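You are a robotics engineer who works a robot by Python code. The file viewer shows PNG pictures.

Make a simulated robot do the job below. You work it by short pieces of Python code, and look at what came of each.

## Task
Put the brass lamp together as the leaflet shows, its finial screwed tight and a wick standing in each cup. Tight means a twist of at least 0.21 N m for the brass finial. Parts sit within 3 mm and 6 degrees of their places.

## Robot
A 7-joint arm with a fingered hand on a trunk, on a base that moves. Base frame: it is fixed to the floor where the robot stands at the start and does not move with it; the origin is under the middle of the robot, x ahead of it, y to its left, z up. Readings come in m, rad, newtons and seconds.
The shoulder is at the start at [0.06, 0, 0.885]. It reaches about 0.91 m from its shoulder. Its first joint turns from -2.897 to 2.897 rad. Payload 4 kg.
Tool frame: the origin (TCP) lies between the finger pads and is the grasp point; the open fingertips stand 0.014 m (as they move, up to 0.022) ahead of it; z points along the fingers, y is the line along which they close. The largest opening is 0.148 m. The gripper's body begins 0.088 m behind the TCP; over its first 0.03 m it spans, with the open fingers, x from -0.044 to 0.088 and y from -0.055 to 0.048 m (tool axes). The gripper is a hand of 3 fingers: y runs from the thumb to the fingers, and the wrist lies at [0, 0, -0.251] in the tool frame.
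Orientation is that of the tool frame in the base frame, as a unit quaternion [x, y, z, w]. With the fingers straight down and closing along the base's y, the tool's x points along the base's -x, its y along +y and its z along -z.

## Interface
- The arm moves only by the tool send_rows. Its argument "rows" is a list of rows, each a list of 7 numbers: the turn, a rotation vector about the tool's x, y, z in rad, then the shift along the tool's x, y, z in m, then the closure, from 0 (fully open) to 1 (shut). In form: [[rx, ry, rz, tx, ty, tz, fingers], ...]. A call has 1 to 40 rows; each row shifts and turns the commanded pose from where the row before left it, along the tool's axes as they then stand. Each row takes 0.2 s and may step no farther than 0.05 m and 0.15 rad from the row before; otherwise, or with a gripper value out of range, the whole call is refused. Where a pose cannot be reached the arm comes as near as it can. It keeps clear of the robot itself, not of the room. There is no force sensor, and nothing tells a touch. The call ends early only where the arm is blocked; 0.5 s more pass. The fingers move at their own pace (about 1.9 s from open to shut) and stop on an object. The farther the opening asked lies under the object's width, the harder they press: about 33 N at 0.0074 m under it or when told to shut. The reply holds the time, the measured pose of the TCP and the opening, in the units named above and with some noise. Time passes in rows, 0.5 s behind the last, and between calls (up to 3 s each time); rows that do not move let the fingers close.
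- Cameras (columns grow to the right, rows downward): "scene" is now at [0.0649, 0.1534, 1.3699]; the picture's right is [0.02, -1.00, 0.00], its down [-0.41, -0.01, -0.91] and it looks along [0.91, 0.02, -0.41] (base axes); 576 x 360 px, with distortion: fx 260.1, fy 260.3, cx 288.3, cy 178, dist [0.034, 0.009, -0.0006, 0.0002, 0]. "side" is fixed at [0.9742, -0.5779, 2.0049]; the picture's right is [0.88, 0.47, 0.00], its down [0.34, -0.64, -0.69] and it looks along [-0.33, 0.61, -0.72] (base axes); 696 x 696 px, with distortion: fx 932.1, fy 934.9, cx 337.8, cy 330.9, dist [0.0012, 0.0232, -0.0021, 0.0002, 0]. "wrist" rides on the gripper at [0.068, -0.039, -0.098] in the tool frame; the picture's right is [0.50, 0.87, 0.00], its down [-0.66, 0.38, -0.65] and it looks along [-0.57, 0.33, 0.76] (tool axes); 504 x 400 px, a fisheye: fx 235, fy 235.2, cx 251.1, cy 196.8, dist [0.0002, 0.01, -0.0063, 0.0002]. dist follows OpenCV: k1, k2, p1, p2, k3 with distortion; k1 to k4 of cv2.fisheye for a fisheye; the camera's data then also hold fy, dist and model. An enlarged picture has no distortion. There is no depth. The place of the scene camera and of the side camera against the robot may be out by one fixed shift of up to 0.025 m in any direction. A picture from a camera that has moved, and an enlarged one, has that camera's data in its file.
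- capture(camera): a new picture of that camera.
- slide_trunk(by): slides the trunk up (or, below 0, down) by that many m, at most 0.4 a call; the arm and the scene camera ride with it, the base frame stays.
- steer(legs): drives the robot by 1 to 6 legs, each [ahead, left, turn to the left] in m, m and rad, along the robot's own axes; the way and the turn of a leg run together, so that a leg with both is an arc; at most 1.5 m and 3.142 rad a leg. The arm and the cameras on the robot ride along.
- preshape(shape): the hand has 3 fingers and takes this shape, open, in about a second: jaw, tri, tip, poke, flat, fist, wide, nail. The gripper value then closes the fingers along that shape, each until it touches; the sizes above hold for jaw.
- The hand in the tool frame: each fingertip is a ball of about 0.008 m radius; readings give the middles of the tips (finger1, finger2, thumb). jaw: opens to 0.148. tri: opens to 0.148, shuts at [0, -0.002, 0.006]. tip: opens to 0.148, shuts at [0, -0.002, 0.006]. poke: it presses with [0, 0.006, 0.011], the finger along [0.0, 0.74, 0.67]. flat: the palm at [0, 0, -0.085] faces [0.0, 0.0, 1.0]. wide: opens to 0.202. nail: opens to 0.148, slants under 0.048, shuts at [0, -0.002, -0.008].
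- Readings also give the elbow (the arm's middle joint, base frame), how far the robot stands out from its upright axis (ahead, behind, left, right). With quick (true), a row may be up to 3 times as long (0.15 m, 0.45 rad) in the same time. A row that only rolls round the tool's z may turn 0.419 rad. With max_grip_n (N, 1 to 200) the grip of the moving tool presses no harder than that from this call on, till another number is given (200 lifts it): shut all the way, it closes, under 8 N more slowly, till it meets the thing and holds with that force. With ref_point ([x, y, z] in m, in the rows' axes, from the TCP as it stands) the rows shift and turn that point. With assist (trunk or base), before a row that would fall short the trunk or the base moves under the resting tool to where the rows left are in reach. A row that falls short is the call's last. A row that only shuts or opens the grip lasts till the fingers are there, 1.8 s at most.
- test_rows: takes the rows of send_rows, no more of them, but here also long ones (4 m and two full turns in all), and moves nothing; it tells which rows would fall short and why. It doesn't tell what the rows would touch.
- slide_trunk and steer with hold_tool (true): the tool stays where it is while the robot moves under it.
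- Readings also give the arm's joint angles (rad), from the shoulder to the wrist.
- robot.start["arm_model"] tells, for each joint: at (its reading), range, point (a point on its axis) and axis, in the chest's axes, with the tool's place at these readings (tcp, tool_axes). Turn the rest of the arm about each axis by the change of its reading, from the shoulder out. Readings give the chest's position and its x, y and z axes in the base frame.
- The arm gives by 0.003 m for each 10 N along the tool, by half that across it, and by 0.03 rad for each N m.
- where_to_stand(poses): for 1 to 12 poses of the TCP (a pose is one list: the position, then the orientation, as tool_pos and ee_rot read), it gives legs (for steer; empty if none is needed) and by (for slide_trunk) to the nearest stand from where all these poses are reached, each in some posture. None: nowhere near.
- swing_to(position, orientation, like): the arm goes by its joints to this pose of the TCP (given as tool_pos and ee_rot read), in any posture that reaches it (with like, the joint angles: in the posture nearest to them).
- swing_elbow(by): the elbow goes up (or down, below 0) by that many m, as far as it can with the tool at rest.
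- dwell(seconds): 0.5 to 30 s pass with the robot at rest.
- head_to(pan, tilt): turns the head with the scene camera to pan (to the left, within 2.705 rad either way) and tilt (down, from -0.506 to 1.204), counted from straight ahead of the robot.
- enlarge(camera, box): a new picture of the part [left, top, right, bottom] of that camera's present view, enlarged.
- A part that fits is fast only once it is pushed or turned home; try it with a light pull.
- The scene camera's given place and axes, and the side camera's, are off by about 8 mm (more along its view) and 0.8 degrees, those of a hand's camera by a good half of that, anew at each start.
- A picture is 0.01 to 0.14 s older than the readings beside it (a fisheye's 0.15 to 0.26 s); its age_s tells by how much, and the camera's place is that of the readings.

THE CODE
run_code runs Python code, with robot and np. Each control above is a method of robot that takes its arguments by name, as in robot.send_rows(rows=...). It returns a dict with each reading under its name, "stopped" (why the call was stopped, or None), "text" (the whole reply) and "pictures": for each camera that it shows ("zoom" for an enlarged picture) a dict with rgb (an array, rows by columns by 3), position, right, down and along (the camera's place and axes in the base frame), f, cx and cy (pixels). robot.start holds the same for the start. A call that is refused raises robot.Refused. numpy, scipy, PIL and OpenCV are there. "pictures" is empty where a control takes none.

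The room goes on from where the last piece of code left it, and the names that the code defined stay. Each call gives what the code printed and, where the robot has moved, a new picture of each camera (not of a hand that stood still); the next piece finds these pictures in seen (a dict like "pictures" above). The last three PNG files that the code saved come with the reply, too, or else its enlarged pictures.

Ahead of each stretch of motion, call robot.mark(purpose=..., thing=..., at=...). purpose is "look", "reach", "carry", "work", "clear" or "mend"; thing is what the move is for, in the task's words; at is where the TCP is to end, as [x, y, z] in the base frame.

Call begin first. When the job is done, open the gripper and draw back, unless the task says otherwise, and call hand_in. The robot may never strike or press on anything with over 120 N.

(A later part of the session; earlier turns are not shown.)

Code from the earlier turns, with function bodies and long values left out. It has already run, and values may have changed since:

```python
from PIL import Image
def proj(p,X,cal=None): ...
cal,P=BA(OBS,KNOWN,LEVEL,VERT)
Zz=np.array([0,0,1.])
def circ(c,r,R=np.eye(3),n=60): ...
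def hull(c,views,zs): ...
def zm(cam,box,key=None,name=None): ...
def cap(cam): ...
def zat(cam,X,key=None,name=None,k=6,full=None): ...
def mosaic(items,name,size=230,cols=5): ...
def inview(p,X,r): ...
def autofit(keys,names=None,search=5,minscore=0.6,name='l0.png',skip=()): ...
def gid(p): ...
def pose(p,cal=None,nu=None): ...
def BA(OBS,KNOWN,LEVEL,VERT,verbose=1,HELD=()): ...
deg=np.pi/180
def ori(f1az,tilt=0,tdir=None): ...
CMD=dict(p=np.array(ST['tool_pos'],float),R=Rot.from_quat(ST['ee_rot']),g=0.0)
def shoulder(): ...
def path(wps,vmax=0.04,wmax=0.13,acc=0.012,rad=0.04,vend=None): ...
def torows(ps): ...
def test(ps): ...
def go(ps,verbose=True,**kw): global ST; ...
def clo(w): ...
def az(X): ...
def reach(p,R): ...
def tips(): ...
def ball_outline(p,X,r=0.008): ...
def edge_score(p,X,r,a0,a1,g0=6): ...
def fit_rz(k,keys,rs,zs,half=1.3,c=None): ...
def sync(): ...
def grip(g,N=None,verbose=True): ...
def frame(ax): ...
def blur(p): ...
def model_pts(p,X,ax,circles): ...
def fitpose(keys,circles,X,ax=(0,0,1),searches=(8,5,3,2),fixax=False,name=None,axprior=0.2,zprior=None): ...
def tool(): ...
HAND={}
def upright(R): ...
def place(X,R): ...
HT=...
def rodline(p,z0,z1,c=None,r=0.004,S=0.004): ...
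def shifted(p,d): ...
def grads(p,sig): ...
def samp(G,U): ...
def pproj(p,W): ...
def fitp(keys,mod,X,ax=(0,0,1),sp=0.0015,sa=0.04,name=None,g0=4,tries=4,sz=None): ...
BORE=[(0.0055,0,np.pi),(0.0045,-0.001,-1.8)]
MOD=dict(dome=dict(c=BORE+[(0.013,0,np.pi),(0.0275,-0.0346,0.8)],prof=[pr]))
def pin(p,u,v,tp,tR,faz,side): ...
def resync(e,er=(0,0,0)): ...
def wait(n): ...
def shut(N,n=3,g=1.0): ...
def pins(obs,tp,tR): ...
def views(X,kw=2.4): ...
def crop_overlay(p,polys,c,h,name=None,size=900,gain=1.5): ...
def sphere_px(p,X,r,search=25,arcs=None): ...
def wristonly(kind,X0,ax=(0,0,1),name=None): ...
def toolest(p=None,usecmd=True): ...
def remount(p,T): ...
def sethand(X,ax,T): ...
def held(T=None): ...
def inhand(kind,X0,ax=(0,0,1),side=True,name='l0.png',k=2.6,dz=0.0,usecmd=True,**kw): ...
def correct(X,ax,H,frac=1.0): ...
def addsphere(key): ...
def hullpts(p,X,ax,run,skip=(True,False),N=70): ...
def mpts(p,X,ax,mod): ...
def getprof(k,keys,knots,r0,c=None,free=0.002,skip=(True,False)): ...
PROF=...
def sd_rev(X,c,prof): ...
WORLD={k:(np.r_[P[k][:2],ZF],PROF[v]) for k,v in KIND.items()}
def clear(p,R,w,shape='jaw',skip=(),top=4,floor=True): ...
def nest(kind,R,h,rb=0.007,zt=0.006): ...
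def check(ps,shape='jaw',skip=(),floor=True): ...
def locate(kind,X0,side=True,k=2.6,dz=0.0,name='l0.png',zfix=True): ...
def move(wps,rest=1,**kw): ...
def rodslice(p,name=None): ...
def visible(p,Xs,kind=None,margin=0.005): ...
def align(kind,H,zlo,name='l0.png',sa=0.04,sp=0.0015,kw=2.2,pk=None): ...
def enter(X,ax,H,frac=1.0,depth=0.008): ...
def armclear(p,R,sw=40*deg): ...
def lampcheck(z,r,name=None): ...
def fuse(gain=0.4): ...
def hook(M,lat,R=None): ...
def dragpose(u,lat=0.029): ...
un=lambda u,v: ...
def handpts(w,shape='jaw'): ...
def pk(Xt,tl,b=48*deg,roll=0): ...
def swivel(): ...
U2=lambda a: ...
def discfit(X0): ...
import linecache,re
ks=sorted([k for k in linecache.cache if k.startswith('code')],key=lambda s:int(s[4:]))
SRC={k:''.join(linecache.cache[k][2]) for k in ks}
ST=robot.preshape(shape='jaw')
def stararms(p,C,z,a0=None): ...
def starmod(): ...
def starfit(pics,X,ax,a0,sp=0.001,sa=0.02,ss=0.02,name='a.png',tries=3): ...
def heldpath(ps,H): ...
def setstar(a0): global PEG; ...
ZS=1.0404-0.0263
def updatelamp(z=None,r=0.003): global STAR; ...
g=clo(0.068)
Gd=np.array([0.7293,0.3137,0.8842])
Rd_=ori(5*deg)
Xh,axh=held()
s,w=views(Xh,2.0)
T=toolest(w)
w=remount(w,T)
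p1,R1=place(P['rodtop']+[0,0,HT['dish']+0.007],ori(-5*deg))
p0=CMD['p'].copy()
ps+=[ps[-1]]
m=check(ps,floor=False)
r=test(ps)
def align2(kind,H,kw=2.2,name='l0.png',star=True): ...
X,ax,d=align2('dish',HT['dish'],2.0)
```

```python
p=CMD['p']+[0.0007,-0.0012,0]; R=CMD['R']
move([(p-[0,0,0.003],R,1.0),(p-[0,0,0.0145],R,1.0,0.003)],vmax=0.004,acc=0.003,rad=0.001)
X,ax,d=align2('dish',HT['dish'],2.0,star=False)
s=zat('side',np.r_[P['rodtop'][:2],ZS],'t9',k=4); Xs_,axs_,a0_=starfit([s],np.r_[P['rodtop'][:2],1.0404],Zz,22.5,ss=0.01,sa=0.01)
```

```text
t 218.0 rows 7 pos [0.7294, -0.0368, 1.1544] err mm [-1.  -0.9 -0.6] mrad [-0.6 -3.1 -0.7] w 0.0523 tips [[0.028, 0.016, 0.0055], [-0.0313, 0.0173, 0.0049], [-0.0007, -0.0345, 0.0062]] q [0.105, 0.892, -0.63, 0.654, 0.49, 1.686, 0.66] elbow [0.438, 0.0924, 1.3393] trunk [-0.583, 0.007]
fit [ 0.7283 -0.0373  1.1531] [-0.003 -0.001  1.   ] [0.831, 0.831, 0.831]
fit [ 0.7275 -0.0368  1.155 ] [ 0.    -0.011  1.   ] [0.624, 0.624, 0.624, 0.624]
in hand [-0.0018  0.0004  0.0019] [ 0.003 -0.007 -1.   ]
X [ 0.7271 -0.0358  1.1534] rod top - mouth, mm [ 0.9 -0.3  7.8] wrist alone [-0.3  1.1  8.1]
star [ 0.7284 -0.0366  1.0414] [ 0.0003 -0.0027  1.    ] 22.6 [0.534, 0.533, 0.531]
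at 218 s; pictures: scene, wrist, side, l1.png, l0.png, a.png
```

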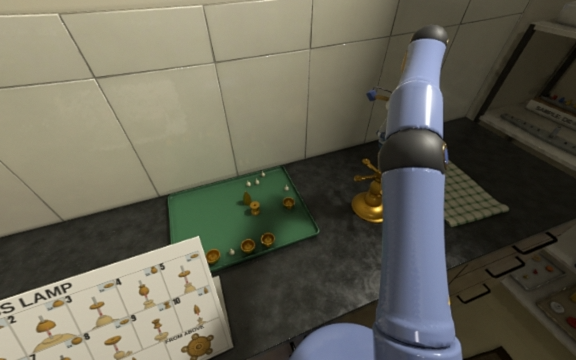

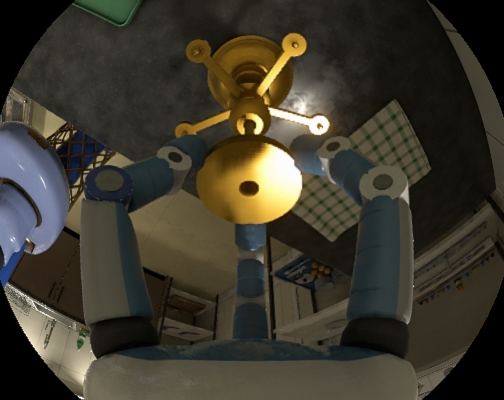

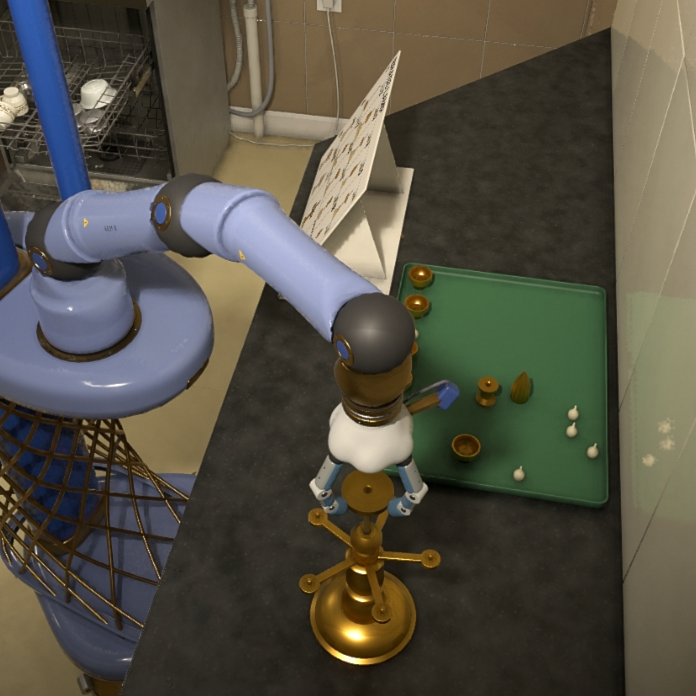

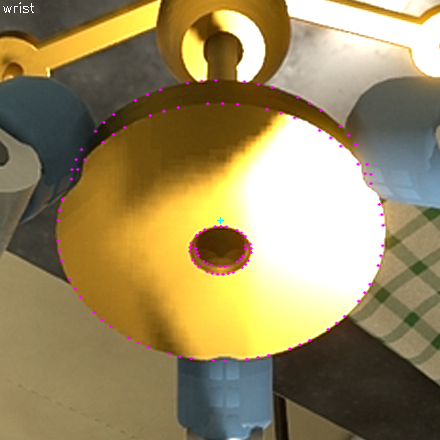

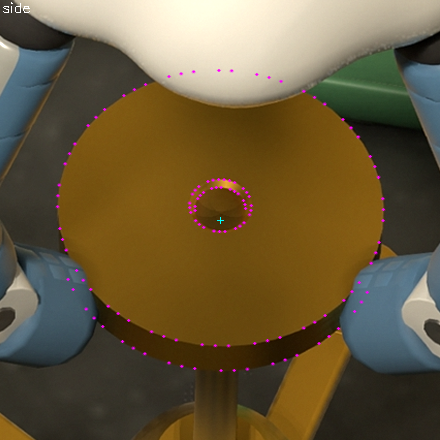

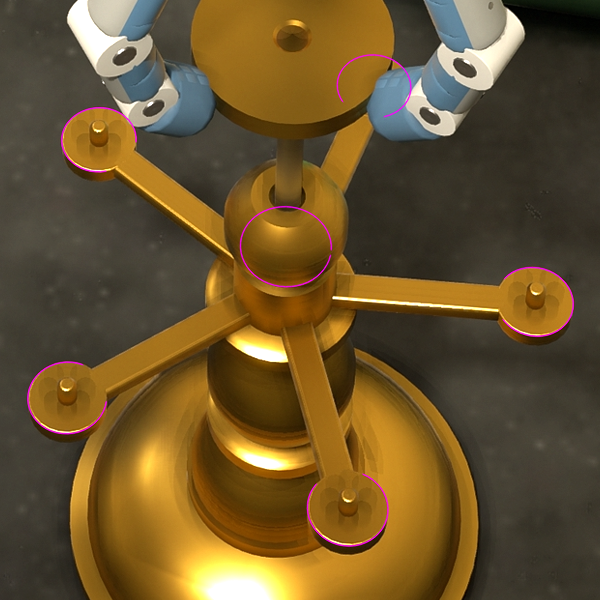

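```python
go(path([(CMD['p']+[0.0003,0,-0.063],CMD['R'],1.0)],vmax=0.014,acc=0.004))
robot.mark(purpose="clear", thing="dish (step 8)", at=[0.72,0.0,1.13])
grip(clo(0.070),200)
WORLD['L_dish']=(np.r_[P['rodtop'][:2],1.0705],PROF['dish'])
Cs=WORLD['spool'][0]; Rs=ori(-20*deg); Gs=np.r_[Cs[:2],0.863+0.018+0.006]; g=clo(0.042); p0=CMD['p'].copy(); print(clear(Gs,Rs,0.042),reach(Gs,Rs))
ps=path([(p0+[0,0.002,0.035],CMD['R'],clo(0.070),0.02),(p0+[-0.012,0.085,0.035],ori(-8*deg),clo(0.06)),(Gs+[0,-0.03,0.13],Rs,g),(Gs+[0,0,0.04],Rs,g)],vmax=0.04,acc=0.009,rad=0.05); ps+=[ps[-1]]
m=check(ps); r=test(ps+[(Gs,Rs,g)]); assert 'every row' in r['text'] and m>3
robot.mark(purpose="reach", thing="spool (step 9)", at=list(map(float,Gs)))
go(ps); fuse()
MOD['spool']=dict(c=BORE+[(0.016,0,np.pi),(0.016,-0.0053,1.2)])
X=locate('spool',P['spool'],k=2.6)
updatelamp()
it=[lampcheck(1.0705+0.0192,0.029),lampcheck(P['rodtop'][2],0.003)]; mosaic(it,'l1.png',size=400,cols=2)
```

```text
t 219.9 rows 8 pos [0.7307, -0.0349, 1.0918] err mm [ 0.   1.  -0.2] mrad [-0.6 -3.1 -0.7] w 0.0523 tips [[0.0274, 0.0159, 0.0064], [-0.031, 0.0169, 0.0053], [-0.0007, -0.0345, 0.0062]] q [0.026, 0.895, -0.677, 0.89, 0.522, 1.494, 0.597] elbow [0.4433, 0.114, 1.3397] trunk [-0.583, 0.007]
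t 221.1 rows 1 pos [0.7309, -0.0349, 1.0916] err mm [ 0.2  1.  -0.4] mrad [-0.6 -3.1 -0.7] w 0.0689 tips [[0.0363, 0.0212, 0.0057], [-0.038, 0.0211, 0.0059], [-0.0002, -0.0442, 0.0059]] q [0.026, 0.895, -0.677, 0.89, 0.522, 1.494, 0.597] elbow [0.4387, 0.1149, 1.3378] trunk [-0.583, 0.007]
[('floor', 9.2, 'f1.0'), ('spool', 9.5, 'th.0'), ('fin', 21.7, 'f1.0'), ('cupD', 68.0, 'f2.1')] 0.6230188759531194
rows 19 reach 0.6354 [('L_dish', (4.7, 'f2.0', 0)), ('spool', (15.0, 'th.0', 17)), ('rod', (16.2, 'f2.0', 3)), ('L_ball', (29.4, 'f2.0', 0)), ('fin', (29.7, 'f1.0', 17))]
every row is in reach
fingertips at the last pose, as now bent (base frame): [[0.775, 0.37, 0.881], [0.703, 0.358, 0.881], [0.728, 0.427, 0.881]]
t 225.2 rows 19 pos [0.7353, 0.3833, 0.9263] err mm [-1.3 -1.  -0.7] mrad [ 1.8  2.2 -4.3] w 0.041 tips [[0.0251, 0.014, 0.0055], [-0.0252, 0.0139, 0.006], [0.0, -0.0287, 0.005]] q [-0.66, 1.148, -0.637, 0.927, 0.616, 1.227, 1.529] elbow [0.4252, 0.3195, 1.2578] trunk [-0.583, 0.007]
resync [-1.3 -0.5 -0.3] [ 1.7  2.3 -3.5]
fit [0.7382 0.3841 0.8993] [-0. -0.  1.] [0.802, 0.802]
seen - map, mm [2.8 0.8 0. ]
lamp moved mm [ 0. -0.  0.] 0.85
z 1.0897 side offset mm -0.57 as height mm -1.39 score 0.79
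z 1.1419 side offset mm -0.0 as height mm -0.0 score 0.85
at 225 s; pictures: scene, wrist, side, l0.png, l1.png
```

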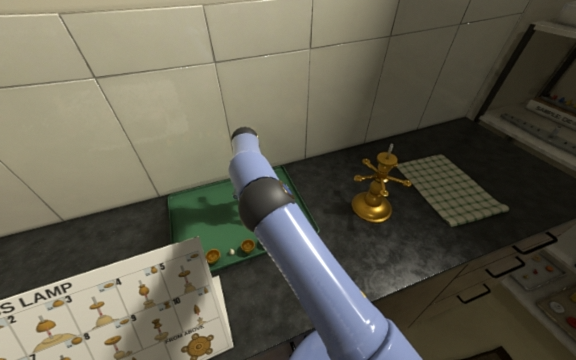

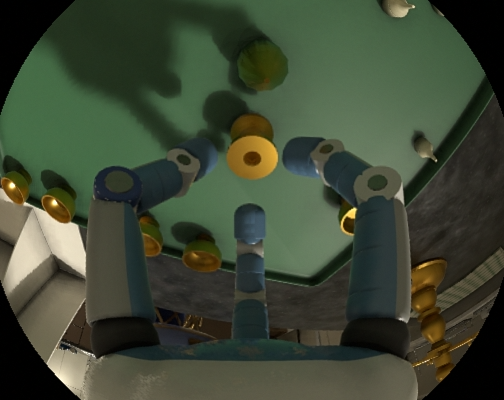

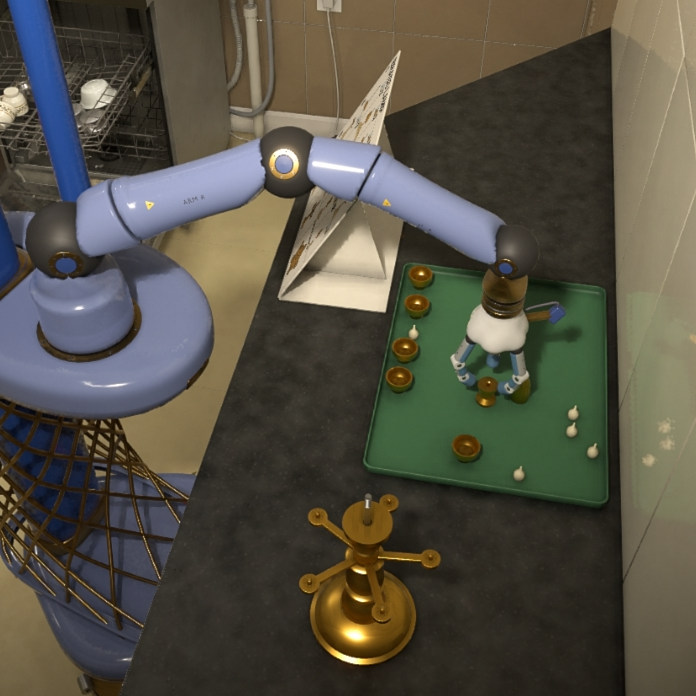

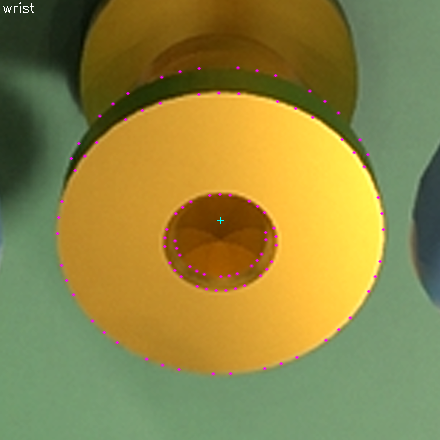

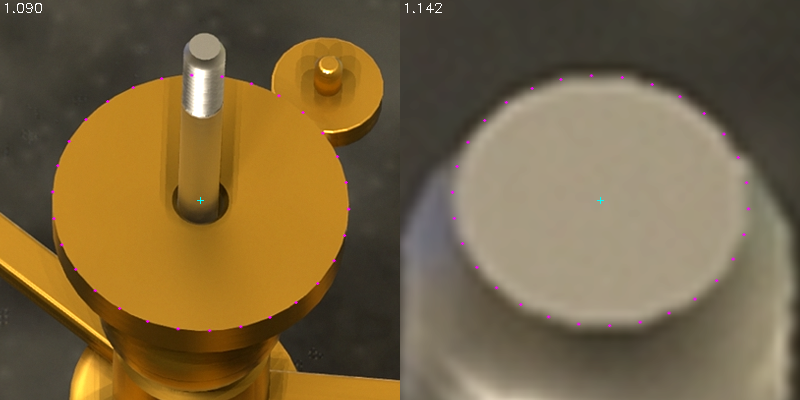

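```python
Gs=np.array([0.7384,0.3843,0.863+0.0185+0.006])
move([(Gs+[0,0,0.02],Rs,g),(Gs,Rs,g)],vmax=0.011,acc=0.005,rest=0)
shut(16,n=3)
if 0.012<ST['width']<0.024:
    del WORLD['spool']; robot.mark(purpose="carry", thing="spool (step 9)", at=[0.728,-0.036,1.114])
    move([(CMD['p']+[-0.001,-0.001,0.018],Rs,1.0)],vmax=0.007,acc=0.004)
HAND.update(h=np.array([0,0,-0.0135]),a=np.array([0,0,-1.]))
Xh,axh=held(); s,w=views(Xh,2.4); T=toolest(w); w=remount(w,T)
X,ax=fitp([w],MOD['spool'],Xh,axh,sa=0.04,tries=3,name='l0.png'); sethand(X,ax,T)
fitp([s],MOD['spool'],X,ax,sa=0.03,sz=0.0002,tries=3,name='l1.png');
```

```text
t 226.6 rows 6 pos [0.7379, 0.386, 0.8875] err mm [-0.5  1.7  0. ] mrad [ 1.6  4.2 -4.3] w 0.041 tips [[0.0251, 0.014, 0.0055], [-0.0252, 0.0139, 0.006], [0.0, -0.0287, 0.005]] q [-0.644, 1.222, -0.614, 0.892, 0.628, 1.18, 1.536] elbow [0.4343, 0.3219, 1.234] trunk [-0.583, 0.007]
t 228.3 rows 3 pos [0.7381, 0.3859, 0.8875] err mm [-0.3  1.6  0. ] mrad [ 1.8  2.2 -4.3] w 0.0163 tips [[0.0122, 0.0078, 0.0046], [-0.0149, 0.0087, 0.005], [0.0, -0.014, 0.0047]] q [-0.644, 1.222, -0.614, 0.892, 0.628, 1.178, 1.536] elbow [0.4343, 0.3219, 1.234] trunk [-0.583, 0.007]
t 229.4 rows 5 pos [0.7369, 0.3842, 0.9041] err mm [-0.5  0.9 -1.4] mrad [ 1.8  2.2 -4.3] w 0.0163 tips [[0.0136, 0.007, 0.0056], [-0.0149, 0.008, 0.0049], [-0.0001, -0.0131, 0.0051]] q [-0.649, 1.185, -0.62, 0.915, 0.618, 1.196, 1.531] elbow [0.431, 0.3189, 1.2506] trunk [-0.583, 0.007]
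fit [0.7363 0.3817 0.9182] [-0.012  0.001  1.   ] [0.723, 0.723, 0.723]
in hand [-0.0013  0.0018 -0.0131] [-0.013 -0.005 -1.   ]
fit [0.7361 0.3841 0.9182] [-0.016 -0.009  1.   ] [0.69, 0.69, 0.69]
at 229 s; pictures: scene, wrist, side, l0.png, l1.png
```

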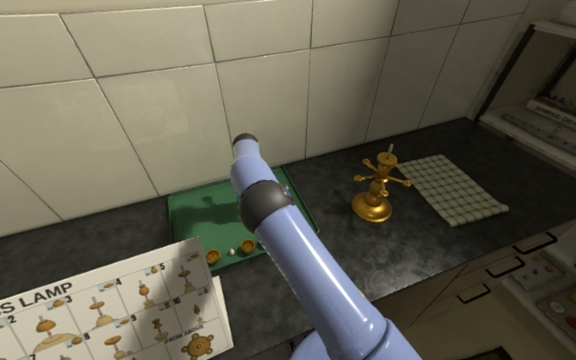

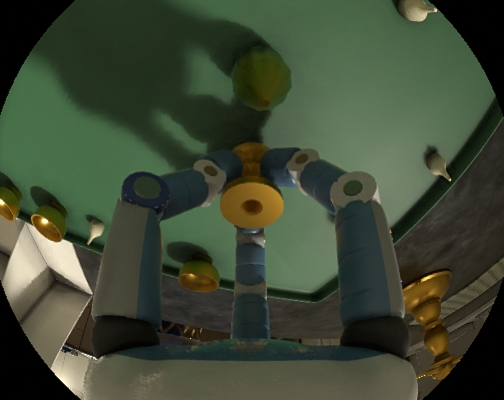

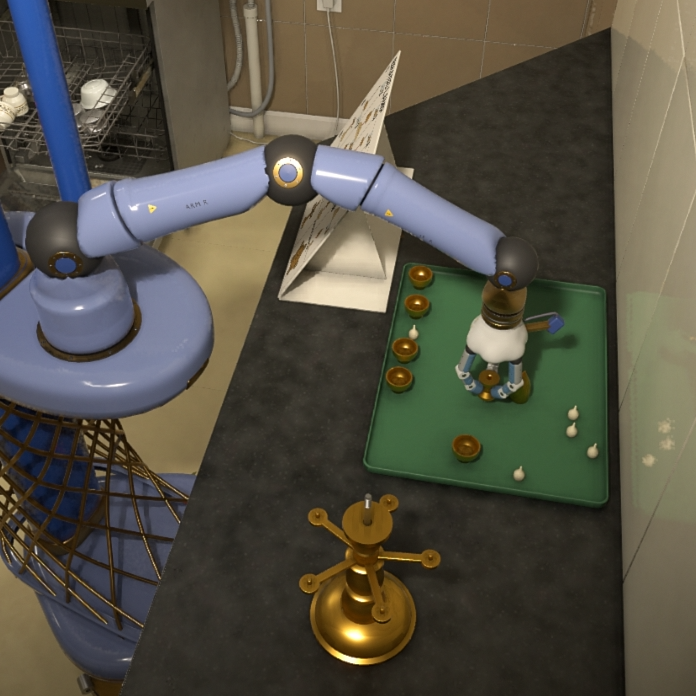

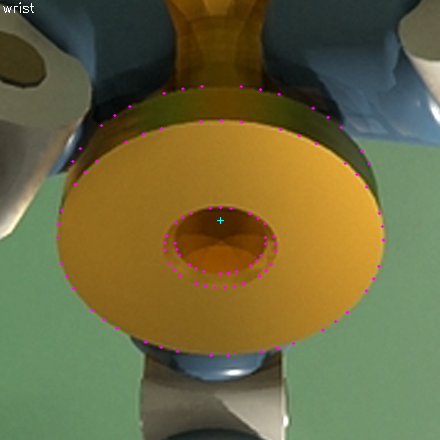

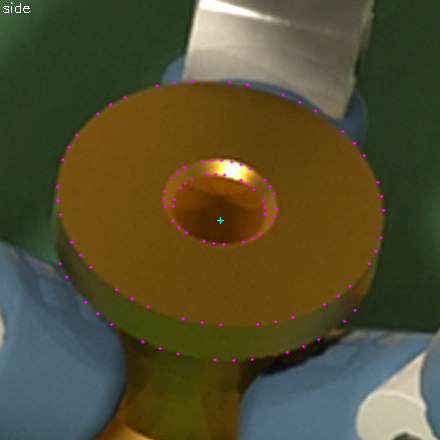

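```python
MOD['spool']=dict(c=BORE+[(0.016,0,np.pi),(0.016,-0.0053,1.2),(0.016,-0.033,0.8),(0.016,-0.0383,0.8)])
X,ax=fitp([w],MOD['spool'],X,ax,sa=0.02,tries=3); sethand(X,ax,T)
p1,R1=place(P['rodtop']+[0,0,HT['spool']+0.006],ori(-5*deg)); p0=CMD['p'].copy(); print(reach(p1,R1))
ps=path([(p0+[-0.008,-0.008,0.09],Rs,1.0,0.024),(np.array([0.715,0.10,p1[2]+0.006]),R1,1.0),(p1,R1,1.0)],vmax=0.036,acc=0.006,rad=0.07); ps+=[ps[-1]]
print(heldpath(ps,HT['spool']))
m=check(ps,floor=False); r=test(ps); assert 'every row' in r['text'] and m>4
assert all(dz>0.0055 for dd,dz in heldpath(ps,HT['spool']) if dd<0.06)
go(ps)
X,ax,d=align2('spool',HT['spool'],2.2)
```

```text
fit [0.7364 0.3817 0.9183] [-0.016 -0.002  1.   ] [0.712, 0.712, 0.712]
in hand [-0.0012  0.0017 -0.0132] [-0.017 -0.003 -1.   ]
0.6580041436745905
[(0.417, -0.256), (0.416, -0.245), (0.415, -0.228), (0.412, -0.207), (0.407, -0.186), (0.395, -0.167), (0.375, -0.149), (0.346, -0.13), (0.317, -0.11), (0.288, -0.091), (0.259, -0.071), (0.23, -0.052), (0.201, -0.032), (0.171, -0.013), (0.141, 0.0), (0.108, 0.008), (0.077, 0.009), (0.05, 0.008), (0.029, 0.007), (0.014, 0.007), (0.004, 0.006), (0.0, 0.006), (0.0, 0.006)]
rows 23 reach 0.658 [('rod', (17.3, 'f1.0', 21)), ('fin', (27.0, 'f1.1', 0)), ('L_dish', (69.2, 'f1.0', 21)), ('cupE', (78.7, 'f2.1', 0)), ('cupD', (88.0, 'f2.1', 0))]
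every row is in reach
fingertips at the last pose, as now bent (base frame): [[0.742, -0.034, 1.167], [0.718, -0.047, 1.168], [0.722, -0.022, 1.168]]
t 234.2 rows 23 pos [0.727, -0.0329, 1.1737] err mm [-1.2  1.1  0.6] mrad [-1.1  0.5 -0.7] w 0.0161 tips [[0.0136, 0.007, 0.0056], [-0.0149, 0.008, 0.0049], [-0.0003, -0.0124, 0.0065]] q [0.131, 0.937, -0.66, 0.503, 0.517, 1.798, 0.695] elbow [0.4441, 0.083, 1.3237] trunk [-0.583, 0.007]
fit [ 0.7277 -0.0344  1.1869] [0.001 0.015 1.   ] [0.815, 0.815, 0.815]
fit [ 0.7275 -0.0333  1.1865] [0.005 0.017 1.   ] [0.696, 0.696, 0.696, 0.696]
in hand [-0.0006  0.0012 -0.0134] [-0.011 -0.015 -1.   ]
X [ 0.7278 -0.0338  1.1872] rod top - mouth, mm [ 0.4 -1.7 -7. ] wrist alone [ 0.4 -1.  -6.7]
star [ 0.7284 -0.0372  1.0391] [-0.0015  0.0041  1.    ] 22.4 [0.625, 0.625]
star seen - map [ 0.4 -1.1 -1.3]
at 234 s; pictures: scene, wrist, side, l1.png, l0.png, a.png
```

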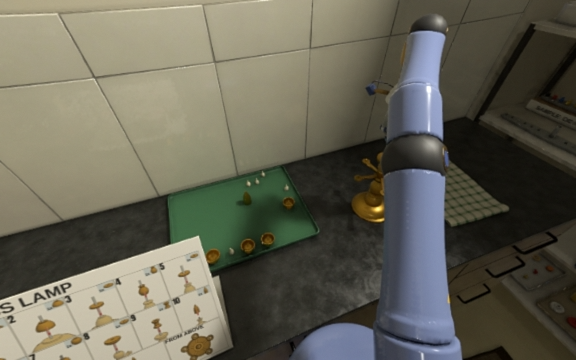

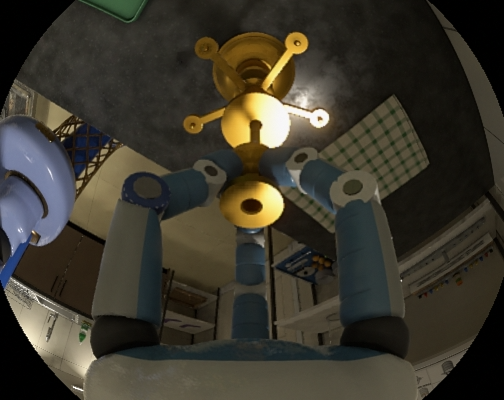

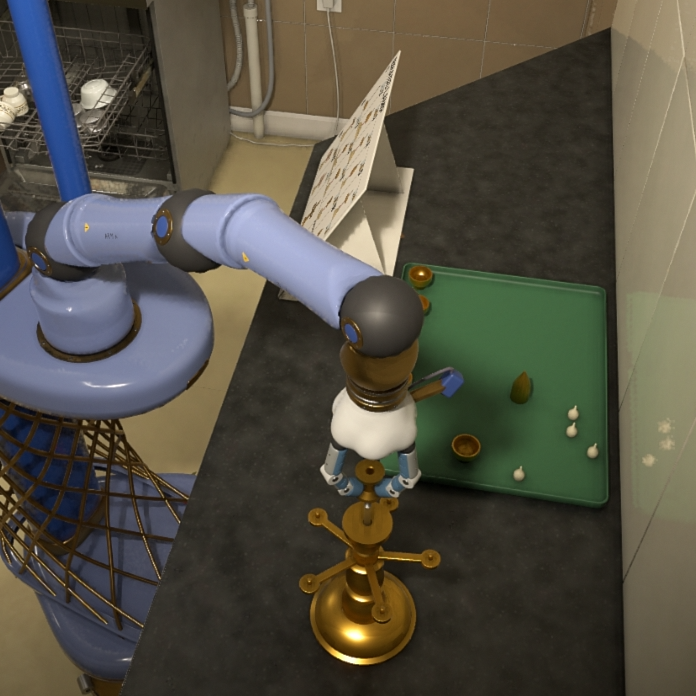

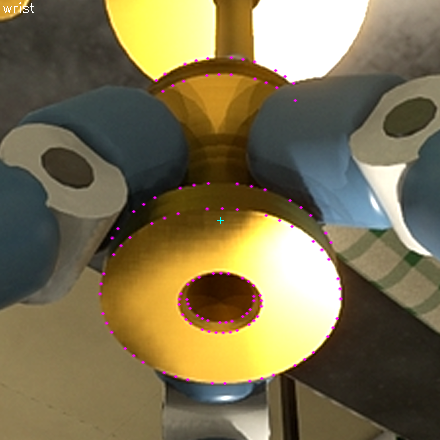

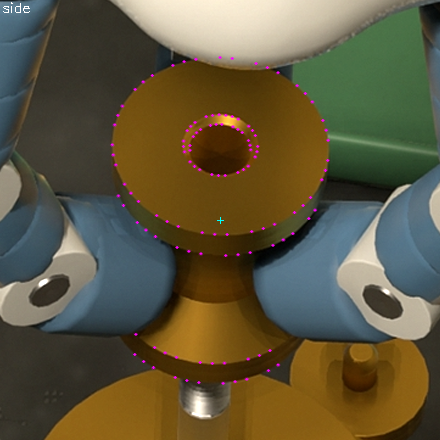

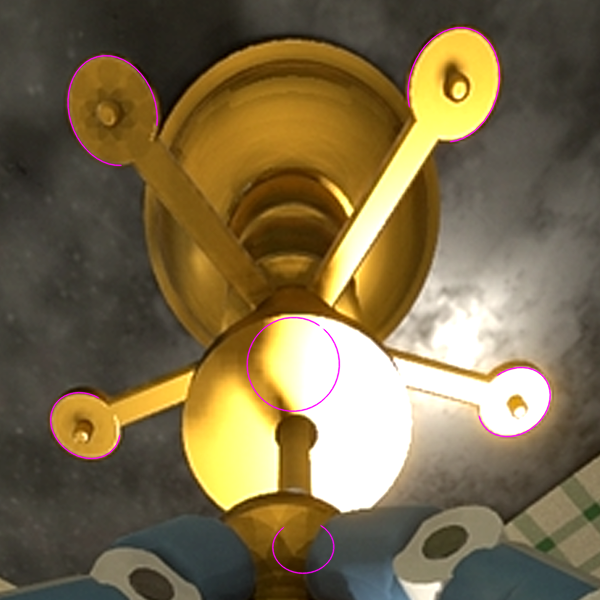

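```python
p,R=correct(X+[0,-0.0003,0],ax,HT['spool'],1.0)
move([(p+[0,0,0.004],R,1.0),(p-[0,0,0.010],R,1.0,0.004)],vmax=0.004,acc=0.003,rad=0.001)
X,ax,d=align2('spool',HT['spool'],2.2,star=False)
```

```text
t 235.6 rows 7 pos [0.7286, -0.0341, 1.1546] err mm [ 0.1  1.7 -1.5] mrad [-3.   4.4 -0.8] w 0.016 tips [[0.0136, 0.007, 0.0056], [-0.0149, 0.008, 0.0049], [0.0008, -0.0135, 0.0062]] q [0.113, 0.922, -0.654, 0.595, 0.513, 1.737, 0.668] elbow [0.4384, 0.0885, 1.329] trunk [-0.583, 0.007]
fit [ 0.7293 -0.0366  1.169 ] [-0.     0.004  1.   ] [0.818, 0.818, 0.818]
fit [ 0.728  -0.0361  1.1702] [0.01  0.003 1.   ] [0.664, 0.664, 0.664, 0.664]
in hand [-0.0004  0.0011 -0.0134] [-0.009 -0.019 -1.   ]
X [ 0.7278 -0.0355  1.1693] rod top - mouth, mm [ 0.5 -0.4 10.9] wrist alone [-1.   0.7 11.2]
at 236 s; pictures: scene, wrist, side, l1.png, l0.png
```

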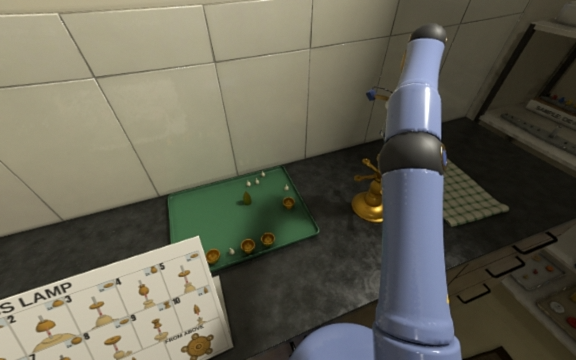

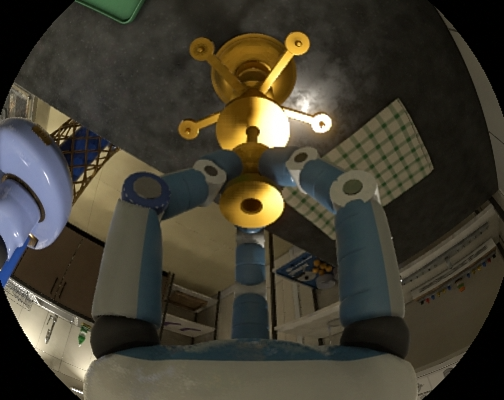

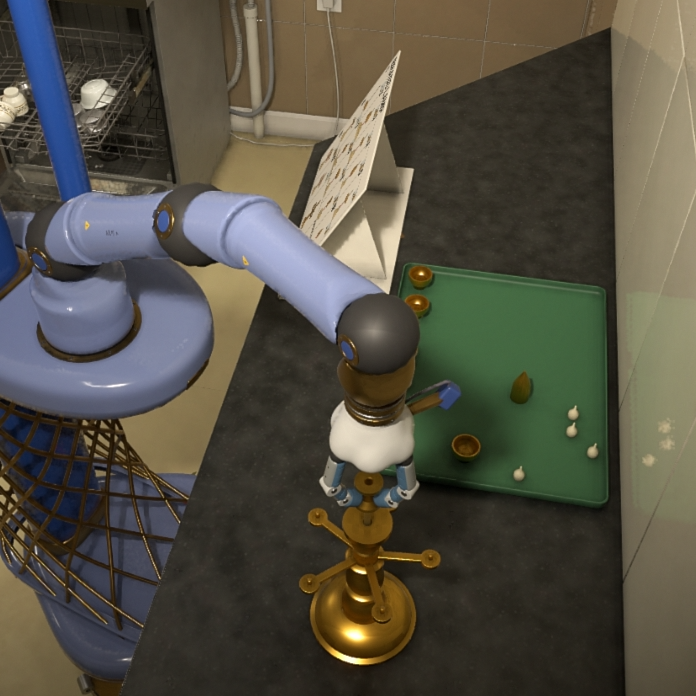

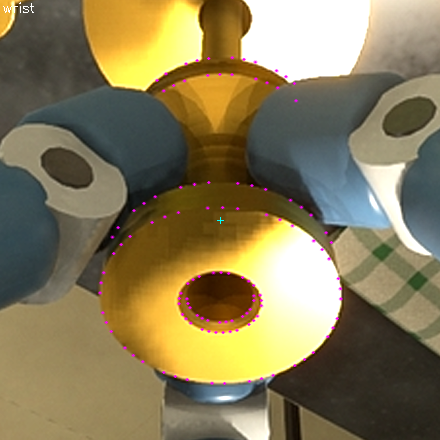

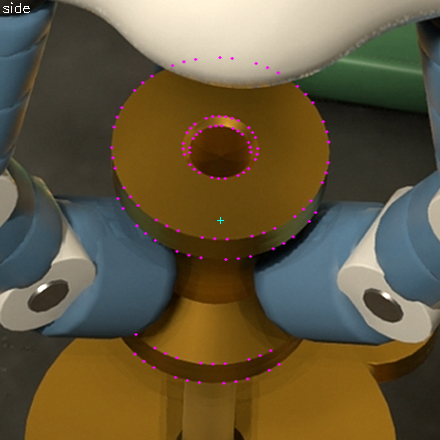

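```python
for k in ks:
    s_=SRC[k]
    if 'steer' in s_ or 'where_to_stand' in s_: print('-----',k); print(re.sub(r'def .*?\n(?=\S)','',s_,flags=re.S)[:1200])
print(robot.start['text'][:1500])
zm('side',[0,380,300,696],name='a.png'); zm('scene',[330,190,576,360],name='b.png')
```

```text
----- code10
q=[0,1,0,0]
for name,P in dict(vase=[0.845,0.50,0.87],discF=[0.813,0.607,0.86],dome=[0.822,0.306,0.86],ball=[0.897,0.277,0.86],rod=[0.725,-0.048,1.13]).items():
  for tilt in [0,0.3,0.6]:
    r=robot.where_to_stand(poses=[P+list(quat(0.3,tilt).as_quat())])
    print(name,tilt,r['text'])
zoom('side',[0,360,340,696],'l0.png')
zoom('wrist',[220,0,480,180],'l1.png');

----- code15
TH=0.295; Nn=np.array([np.cos(TH),np.sin(TH),0]);Tt=np.array([-np.sin(TH),np.cos(TH),0]); Zz=np.array([0,0,1.])
import time
t0=time.time()
for t in [-0.25,-0.1,0.05,0.2,0.35]:
  for n in [0.78,0.82,0.84,0.86]:
    r=robot.where_to_stand(poses=[list(NT(n,t,0.87))+list(quat(0.3).as_quat())])
    L=r['legs']
    if L: 
        x,y,h=0,0,0
        for a,b,c in L:
            x+=a*np.cos(h)-b*np.sin(h);y+=a*np.sin(h)+b*np.cos(h);h+=c
        print(t,n,L,r['by'],'n=',round(np.array([x,y,0])@Nn,3))
    else: print(t,n,L)
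print(time.time()-t0, time.strftime('%H:%M:%S %d %b',time.gmtime()))

----- code24
D=NT(0.14,0.11,0)
r=robot.steer(legs=[[float(D[0]),float(D[1]),0.0]]); print(r['text'])
b=np.array(r['robot x, y, heading'][:2]+[0]) if isinstance(r['robot x, y, heading'],list) else np.append(r['robot x, y, heading'][:2],0)
print(b@Nn,b@Tt)

time_s: 0.0
tool_pos: [0.3592, -0.1443, 1.1317]
ee_rot: [0.0, 1.0, 0.0, 0.0]
width: 0.1477
shape: jaw
fingertips: [[0.0706, 0.0412, 0.0062], [-0.0711, 0.0414, 0.0056], [0.0007, -0.0819, 0.0068]]
joint angles: [-0.246, 0.056, -0.756, 1.117, 0.042, 1.983, -2.063]
elbow: [0.1078, -0.0148, 1.2204]
trunk travel left (down, up): [-0.32, 0.27]
robot x, y, heading: [-0.0008, 0.0007, -0.001]
stands out: [0.442, 0.285, 0.33, 0.261]
chest position: [-0.0006, 0.0002, 0.8844]
chest axes: [[1.0, 0.0, 0.0], [0.0, 1.0, 0.0], [0.0, 0.0, 1.0]]
head pan, tilt: [0.019, 0.417]
at 236 s; pictures: a.png, b.png
```

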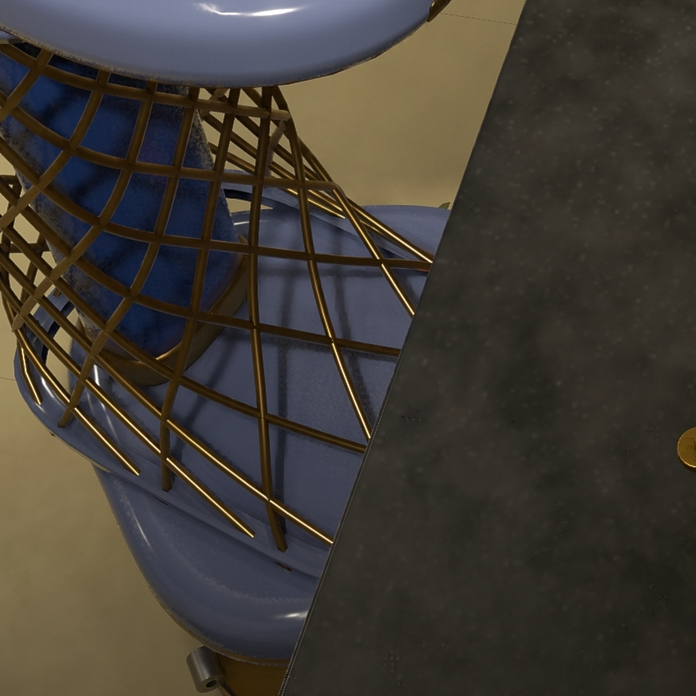

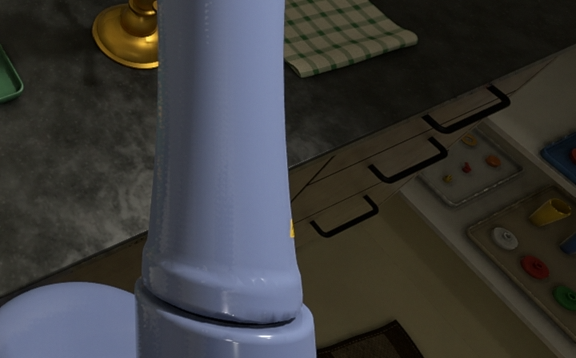

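```python
go(path([(CMD['p']+[0,0,-0.042],CMD['R'],1.0)],vmax=0.012,acc=0.004))
robot.mark(purpose="clear", thing="spool (step 9)", at=[0.72,0.02,1.16])
grip(clo(0.044),200)
WORLD['L_spool']=(np.r_[P['rodtop'][:2],1.0888],PROF['spool'])
Cf=WORLD['fin'][0]; af=az(Cf); print(Cf,af/deg)
for tl in (2.5,3,3.5,4):
    R=ori(0,tl*deg,af); G=np.r_[Cf[:2],0.863+0.016]-R.apply([0,0,0.006])
    ps=path([(CMD['p']+[0,0,0.04],CMD['R'],CMD['g']),(G+[-0.02,-0.02,0.12],R,CMD['g']),(G+[0,0,0.06],R,CMD['g']),(G,R,CMD['g'])]); print(tl,round(reach(G,R),4),round(reach(G+[0,0,0.06],R),4)); r=robot.test_rows(rows=torows(ps)); print(r['text'][:200])
q=list(ori(0).as_quat())
print(robot.where_to_stand(poses=[[0.800,-0.006,1.068]+q,[0.7787,-0.095,1.068]+q,[0.5339,0.5767,0.9]+q])['text'])
print(robot.where_to_stand(poses=[[0.815,-0.006,1.068]+q,[0.79,-0.1,1.068]+q,[0.5339,0.5767,0.9]+q])['text'])
```

```text
t 237.1 rows 6 pos [0.7281, -0.0349, 1.1141] err mm [-0.4  0.9  0. ] mrad [-3.   4.4 -0.8] w 0.0157 tips [[0.0136, 0.007, 0.0056], [-0.0149, 0.008, 0.0049], [0.0008, -0.0135, 0.0062]] q [0.058, 0.899, -0.654, 0.794, 0.496, 1.583, 0.627] elbow [0.4387, 0.1031, 1.3391] trunk [-0.583, 0.007]
t 238.5 rows 1 pos [0.7281, -0.0367, 1.1147] err mm [-0.4 -0.9  0.6] mrad [-5.   4.  -0.8] w 0.0441 tips [[0.0254, 0.0145, 0.0059], [-0.025, 0.0139, 0.0056], [-0.0001, -0.0299, 0.0064]] q [0.059, 0.901, -0.654, 0.792, 0.496, 1.583, 0.627] elbow [0.4402, 0.1046, 1.3337] trunk [-0.583, 0.007]
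[0.7824 0.4152 0.8638] 23.717189105558248
2.5 0.6669 0.6685
would fall short: row 16 (row 16: the arm is stretched; short by 0.009 m and 0.0 rad; no clear posture reaches the last pose from here; it does with the base 0.1 m ahead and 0.0 to the left; it does w
3 0.6646 0.6663
would fall short: row 17 (row 17: the arm is stretched; short by 0.011 m and 0.0 rad; another posture of the arm reaches the last pose; with assist the robot looks for a place from which the rows are 
3.5 0.6624 0.664
every row is in reach
fingertips at the last pose, as now bent (base frame): [[0.812, 0.415, 0.88], [0.767, 0.391, 0.877], [0.767, 0.441, 0.878]]
4 0.6602 0.6618
every row is in reach
fingertips at the last pose, as now bent (base frame): [[0.812, 0.416, 0.881], [0.767, 0.391, 0.877], [0.767, 0.442, 0.878]]
legs: None
by: None
legs: None
by: None
at 239 s; pictures: scene, wrist, side
```

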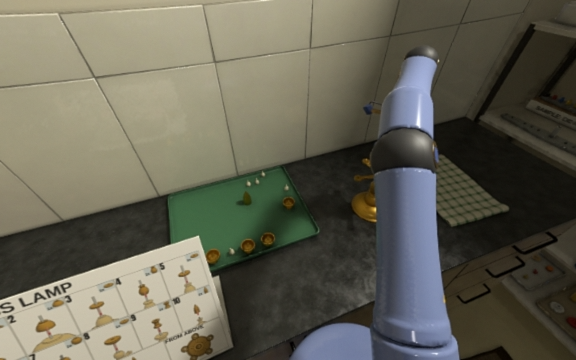

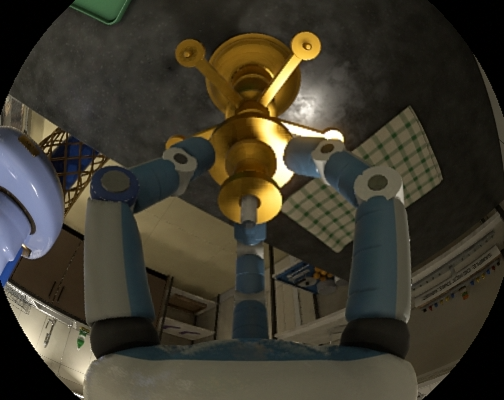

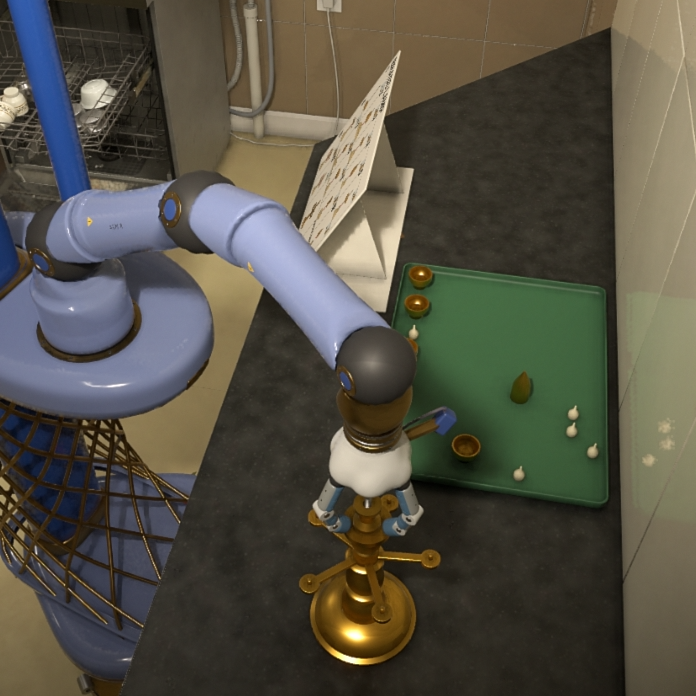

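```python
sf=zat('side',Cf+[0,0,0.03],'f_s',k=6)
Rf=ori(115*deg,4*deg,af); Gf=np.r_[Cf[:2],0.863+0.016]-Rf.apply([0,0,0.006]); g=clo(0.044); p0=CMD['p'].copy(); print(clear(Gf,Rf,0.044),reach(Gf,Rf))
upf=-Rf.apply(Zz)
ps=path([(p0+[0,0.001,0.042],CMD['R'],g,0.02),(p0+[-0.018,0.075,0.042],ori(10*deg,1*deg,af),g),(Gf+[-0.025,-0.04,0.15],ori(100*deg,4*deg,af),g),(Gf+upf*0.085,Rf,g),(Gf+upf*0.035,Rf,g)],vmax=0.04,wmax=0.145,acc=0.009,rad=0.05); ps+=[ps[-1]]
m=check(ps); r=test(ps+[(Gf,Rf,g)]); assert 'every row' in r['text'] and m>3
robot.mark(purpose="reach", thing="finial (step 10)", at=list(map(float,Gf)))
go(ps); fuse()
X=locate('fin',P['fin'],k=2.2,dz=0.03)
updatelamp()
it=[lampcheck(1.0888+0.0383,0.016)]; 
crop_overlay(sf,[],proj(sf,Cf+[0,0,0.03]),130,'a.png',size=700,gain=2.5)
s=zat('side',P['rodtop']-[0,0,0.01],'t12',k=6); crop_overlay(s,[(circ(P['rodtop'],0.003),(255,0,255)),(circ(np.r_[P['rodtop'][:2],1.1271],0.016),(255,0,255))],proj(s,P['rodtop']-[0,0,0.012]),130,'b.png',size=700);
```

```text
[('floor', 5.4, 'th.0'), ('fin', 7.4, 'th.0'), ('w1', 32.3, 'f2.1'), ('w2', 46.5, 'f2.1')] 0.6601727698205578
rows 23 reach 0.658 [('L_spool', (6.2, 'f2.0', 1)), ('rod', (10.8, 'f2.0', 3)), ('fin', (12.1, 'f2.0', 21)), ('L_dish', (18.2, 'f1.0', 0)), ('floor', (40.3, 'th.0', 21))]
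every row is in reach
fingertips at the last pose, as now bent (base frame): [[0.769, 0.443, 0.878], [0.81, 0.412, 0.88], [0.764, 0.391, 0.876]]
t 243.3 rows 23 pos [0.7778, 0.4141, 0.9186] err mm [-2.   0.  -1.3] mrad [-6.4  6.7  3.3] w 0.0442 tips [[0.0254, 0.0145, 0.0059], [-0.0255, 0.0153, 0.007], [-0.0001, -0.0299, 0.0064]] q [-0.464, 1.311, -0.216, 0.476, 0.215, 1.302, -0.599] elbow [0.461, 0.2836, 1.1994] trunk [-0.583, 0.007]
resync [-1.4  0.  -0.5] [-5.4  5.9  2. ]
fit [0.7826 0.415  0.9226] [ 0.    -0.003  1.   ] [0.647, 0.646]
seen - map, mm [-2.9 -0.1  0. ]
lamp moved mm [ 0. -0.  0.] 0.82
z 1.1271 side offset mm 0.24 as height mm -0.83 score 0.8
at 243 s; pictures: scene, wrist, side, l0.png, a.png, b.png
```

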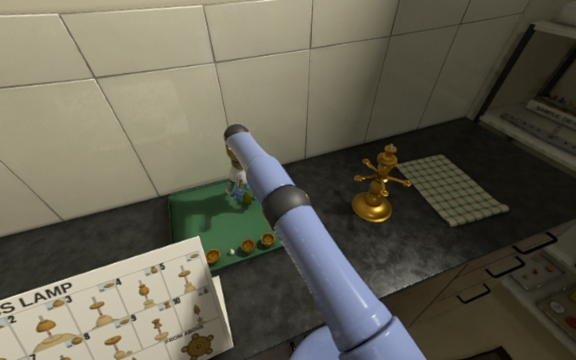

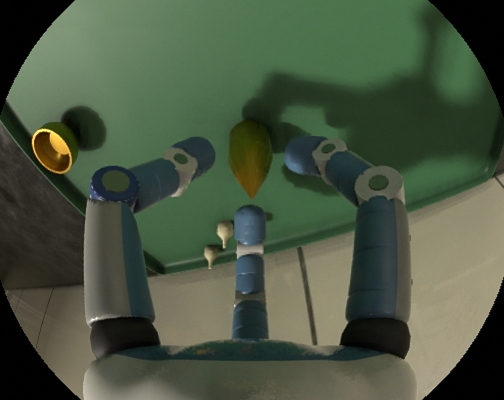

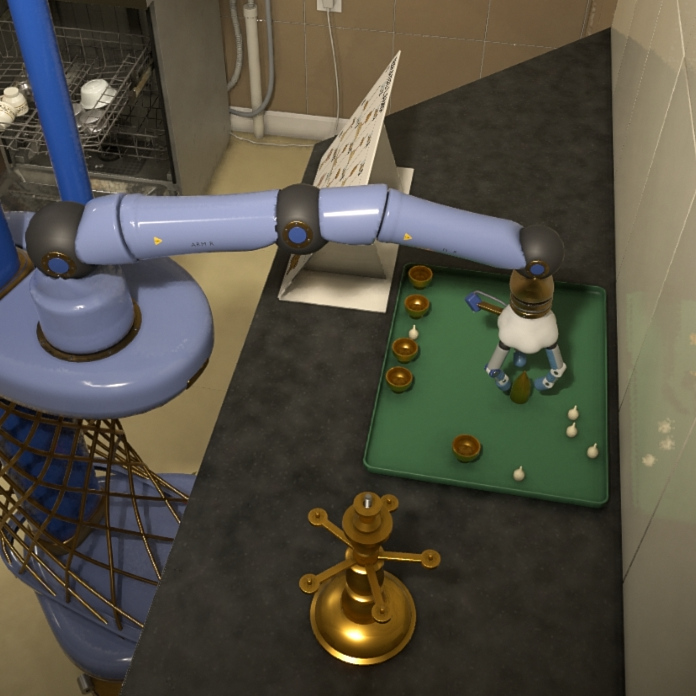

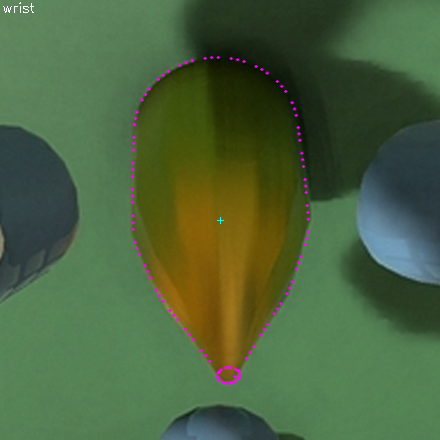

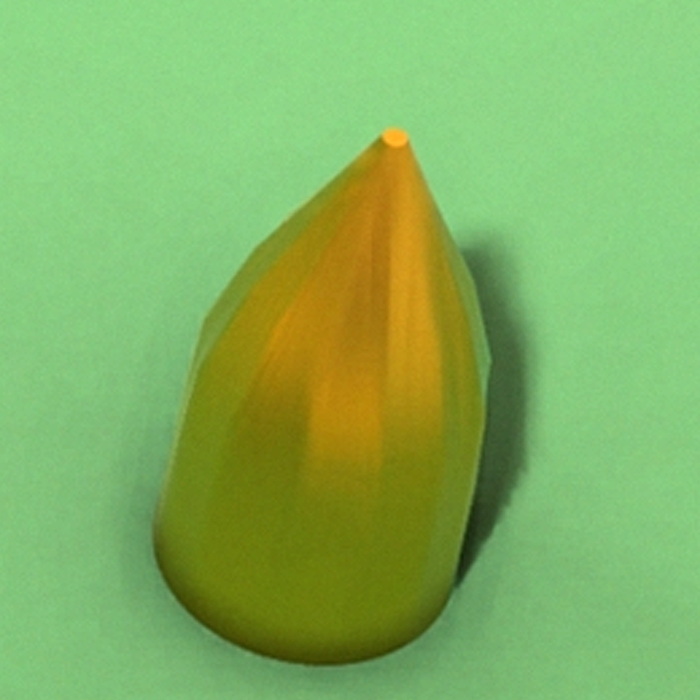

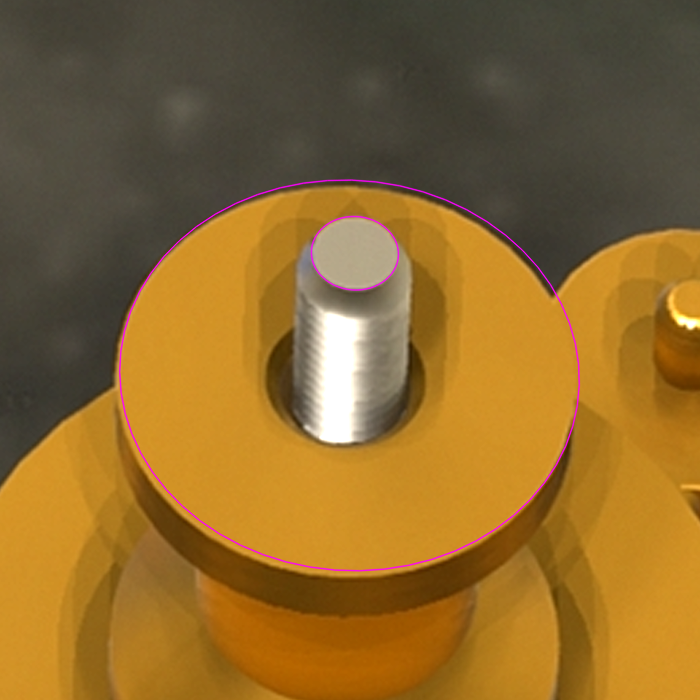

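```python
Gf=np.array([0.7822,0.4151,0.863+0.0165])-Rf.apply([0,0,0.006])
move([(Gf,Rf,g)],vmax=0.011,acc=0.005,rest=0)
shut(25,n=3)
if 0.021<ST['width']<0.031:
    del WORLD['fin']; robot.mark(purpose="carry", thing="finial (step 10)", at=[0.728,-0.036,1.16])
    move([(CMD['p']+[-0.004,-0.002,0.02],Rf,1.0)],vmax=0.008,acc=0.004)
HAND.update(h=Rf.inv().apply(np.array([0.7822,0.4151,0.863+0.0622])-Gf),a=Rf.inv().apply(Zz)); print(HAND)
Xh,axh=held(); s,w=views(Xh-[0,0,0.03],1.9); T=toolest(w); w=remount(w,T)
X,ax=fitp([s,w],MOD['fin'],Xh,axh,sa=0.04,sp=0.002,tries=4,name='l0.png'); sethand(X,ax,T)
```

```text
t 244.7 rows 5 pos [0.7827, 0.4158, 0.8848] err mm [ 0.9  0.9 -0.7] mrad [-1.8  1.   0.9] w 0.0442 tips [[0.0254, 0.0145, 0.0059], [-0.0255, 0.0153, 0.007], [-0.0001, -0.0299, 0.0064]] q [-0.454, 1.4, -0.209, 0.398, 0.215, 1.283, -0.59] elbow [0.466, 0.2863, 1.172] trunk [-0.583, 0.007]
t 246.2 rows 3 pos [0.7823, 0.4157, 0.8846] err mm [ 0.5  0.8 -0.9] mrad [-1.8  1.   0.9] w 0.0254 tips [[0.0157, 0.0094, 0.0059], [-0.0164, 0.0103, 0.0053], [0.0008, -0.0198, 0.0049]] q [-0.454, 1.4, -0.209, 0.398, 0.215, 1.283, -0.59] elbow [0.4652, 0.2865, 1.1696] trunk [-0.583, 0.007]
t 247.4 rows 5 pos [0.7771, 0.4153, 0.9047] err mm [-0.7  2.4 -0.8] mrad [-1.8  1.   0.9] w 0.0253 tips [[0.0157, 0.0094, 0.0059], [-0.0166, 0.01, 0.0044], [0.0008, -0.0198, 0.0049]] q [-0.469, 1.3, -0.208, 0.541, 0.211, 1.239, -0.602] elbow [0.4612, 0.2887, 1.2046] trunk [-0.583, 0.007]
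{'h': array([-0.0017,  0.0027, -0.0396]), 'a': array([-0.0362,  0.0596, -0.9976])}
fit [0.7758 0.4136 0.9459] [-0.027 -0.018  0.999] [0.584, 0.584, 0.584, 0.584]
in hand [-0.0007  0.0006 -0.0407] [-0.024  0.03  -0.999]
at 247 s; pictures: scene, wrist, side, l0.png
```

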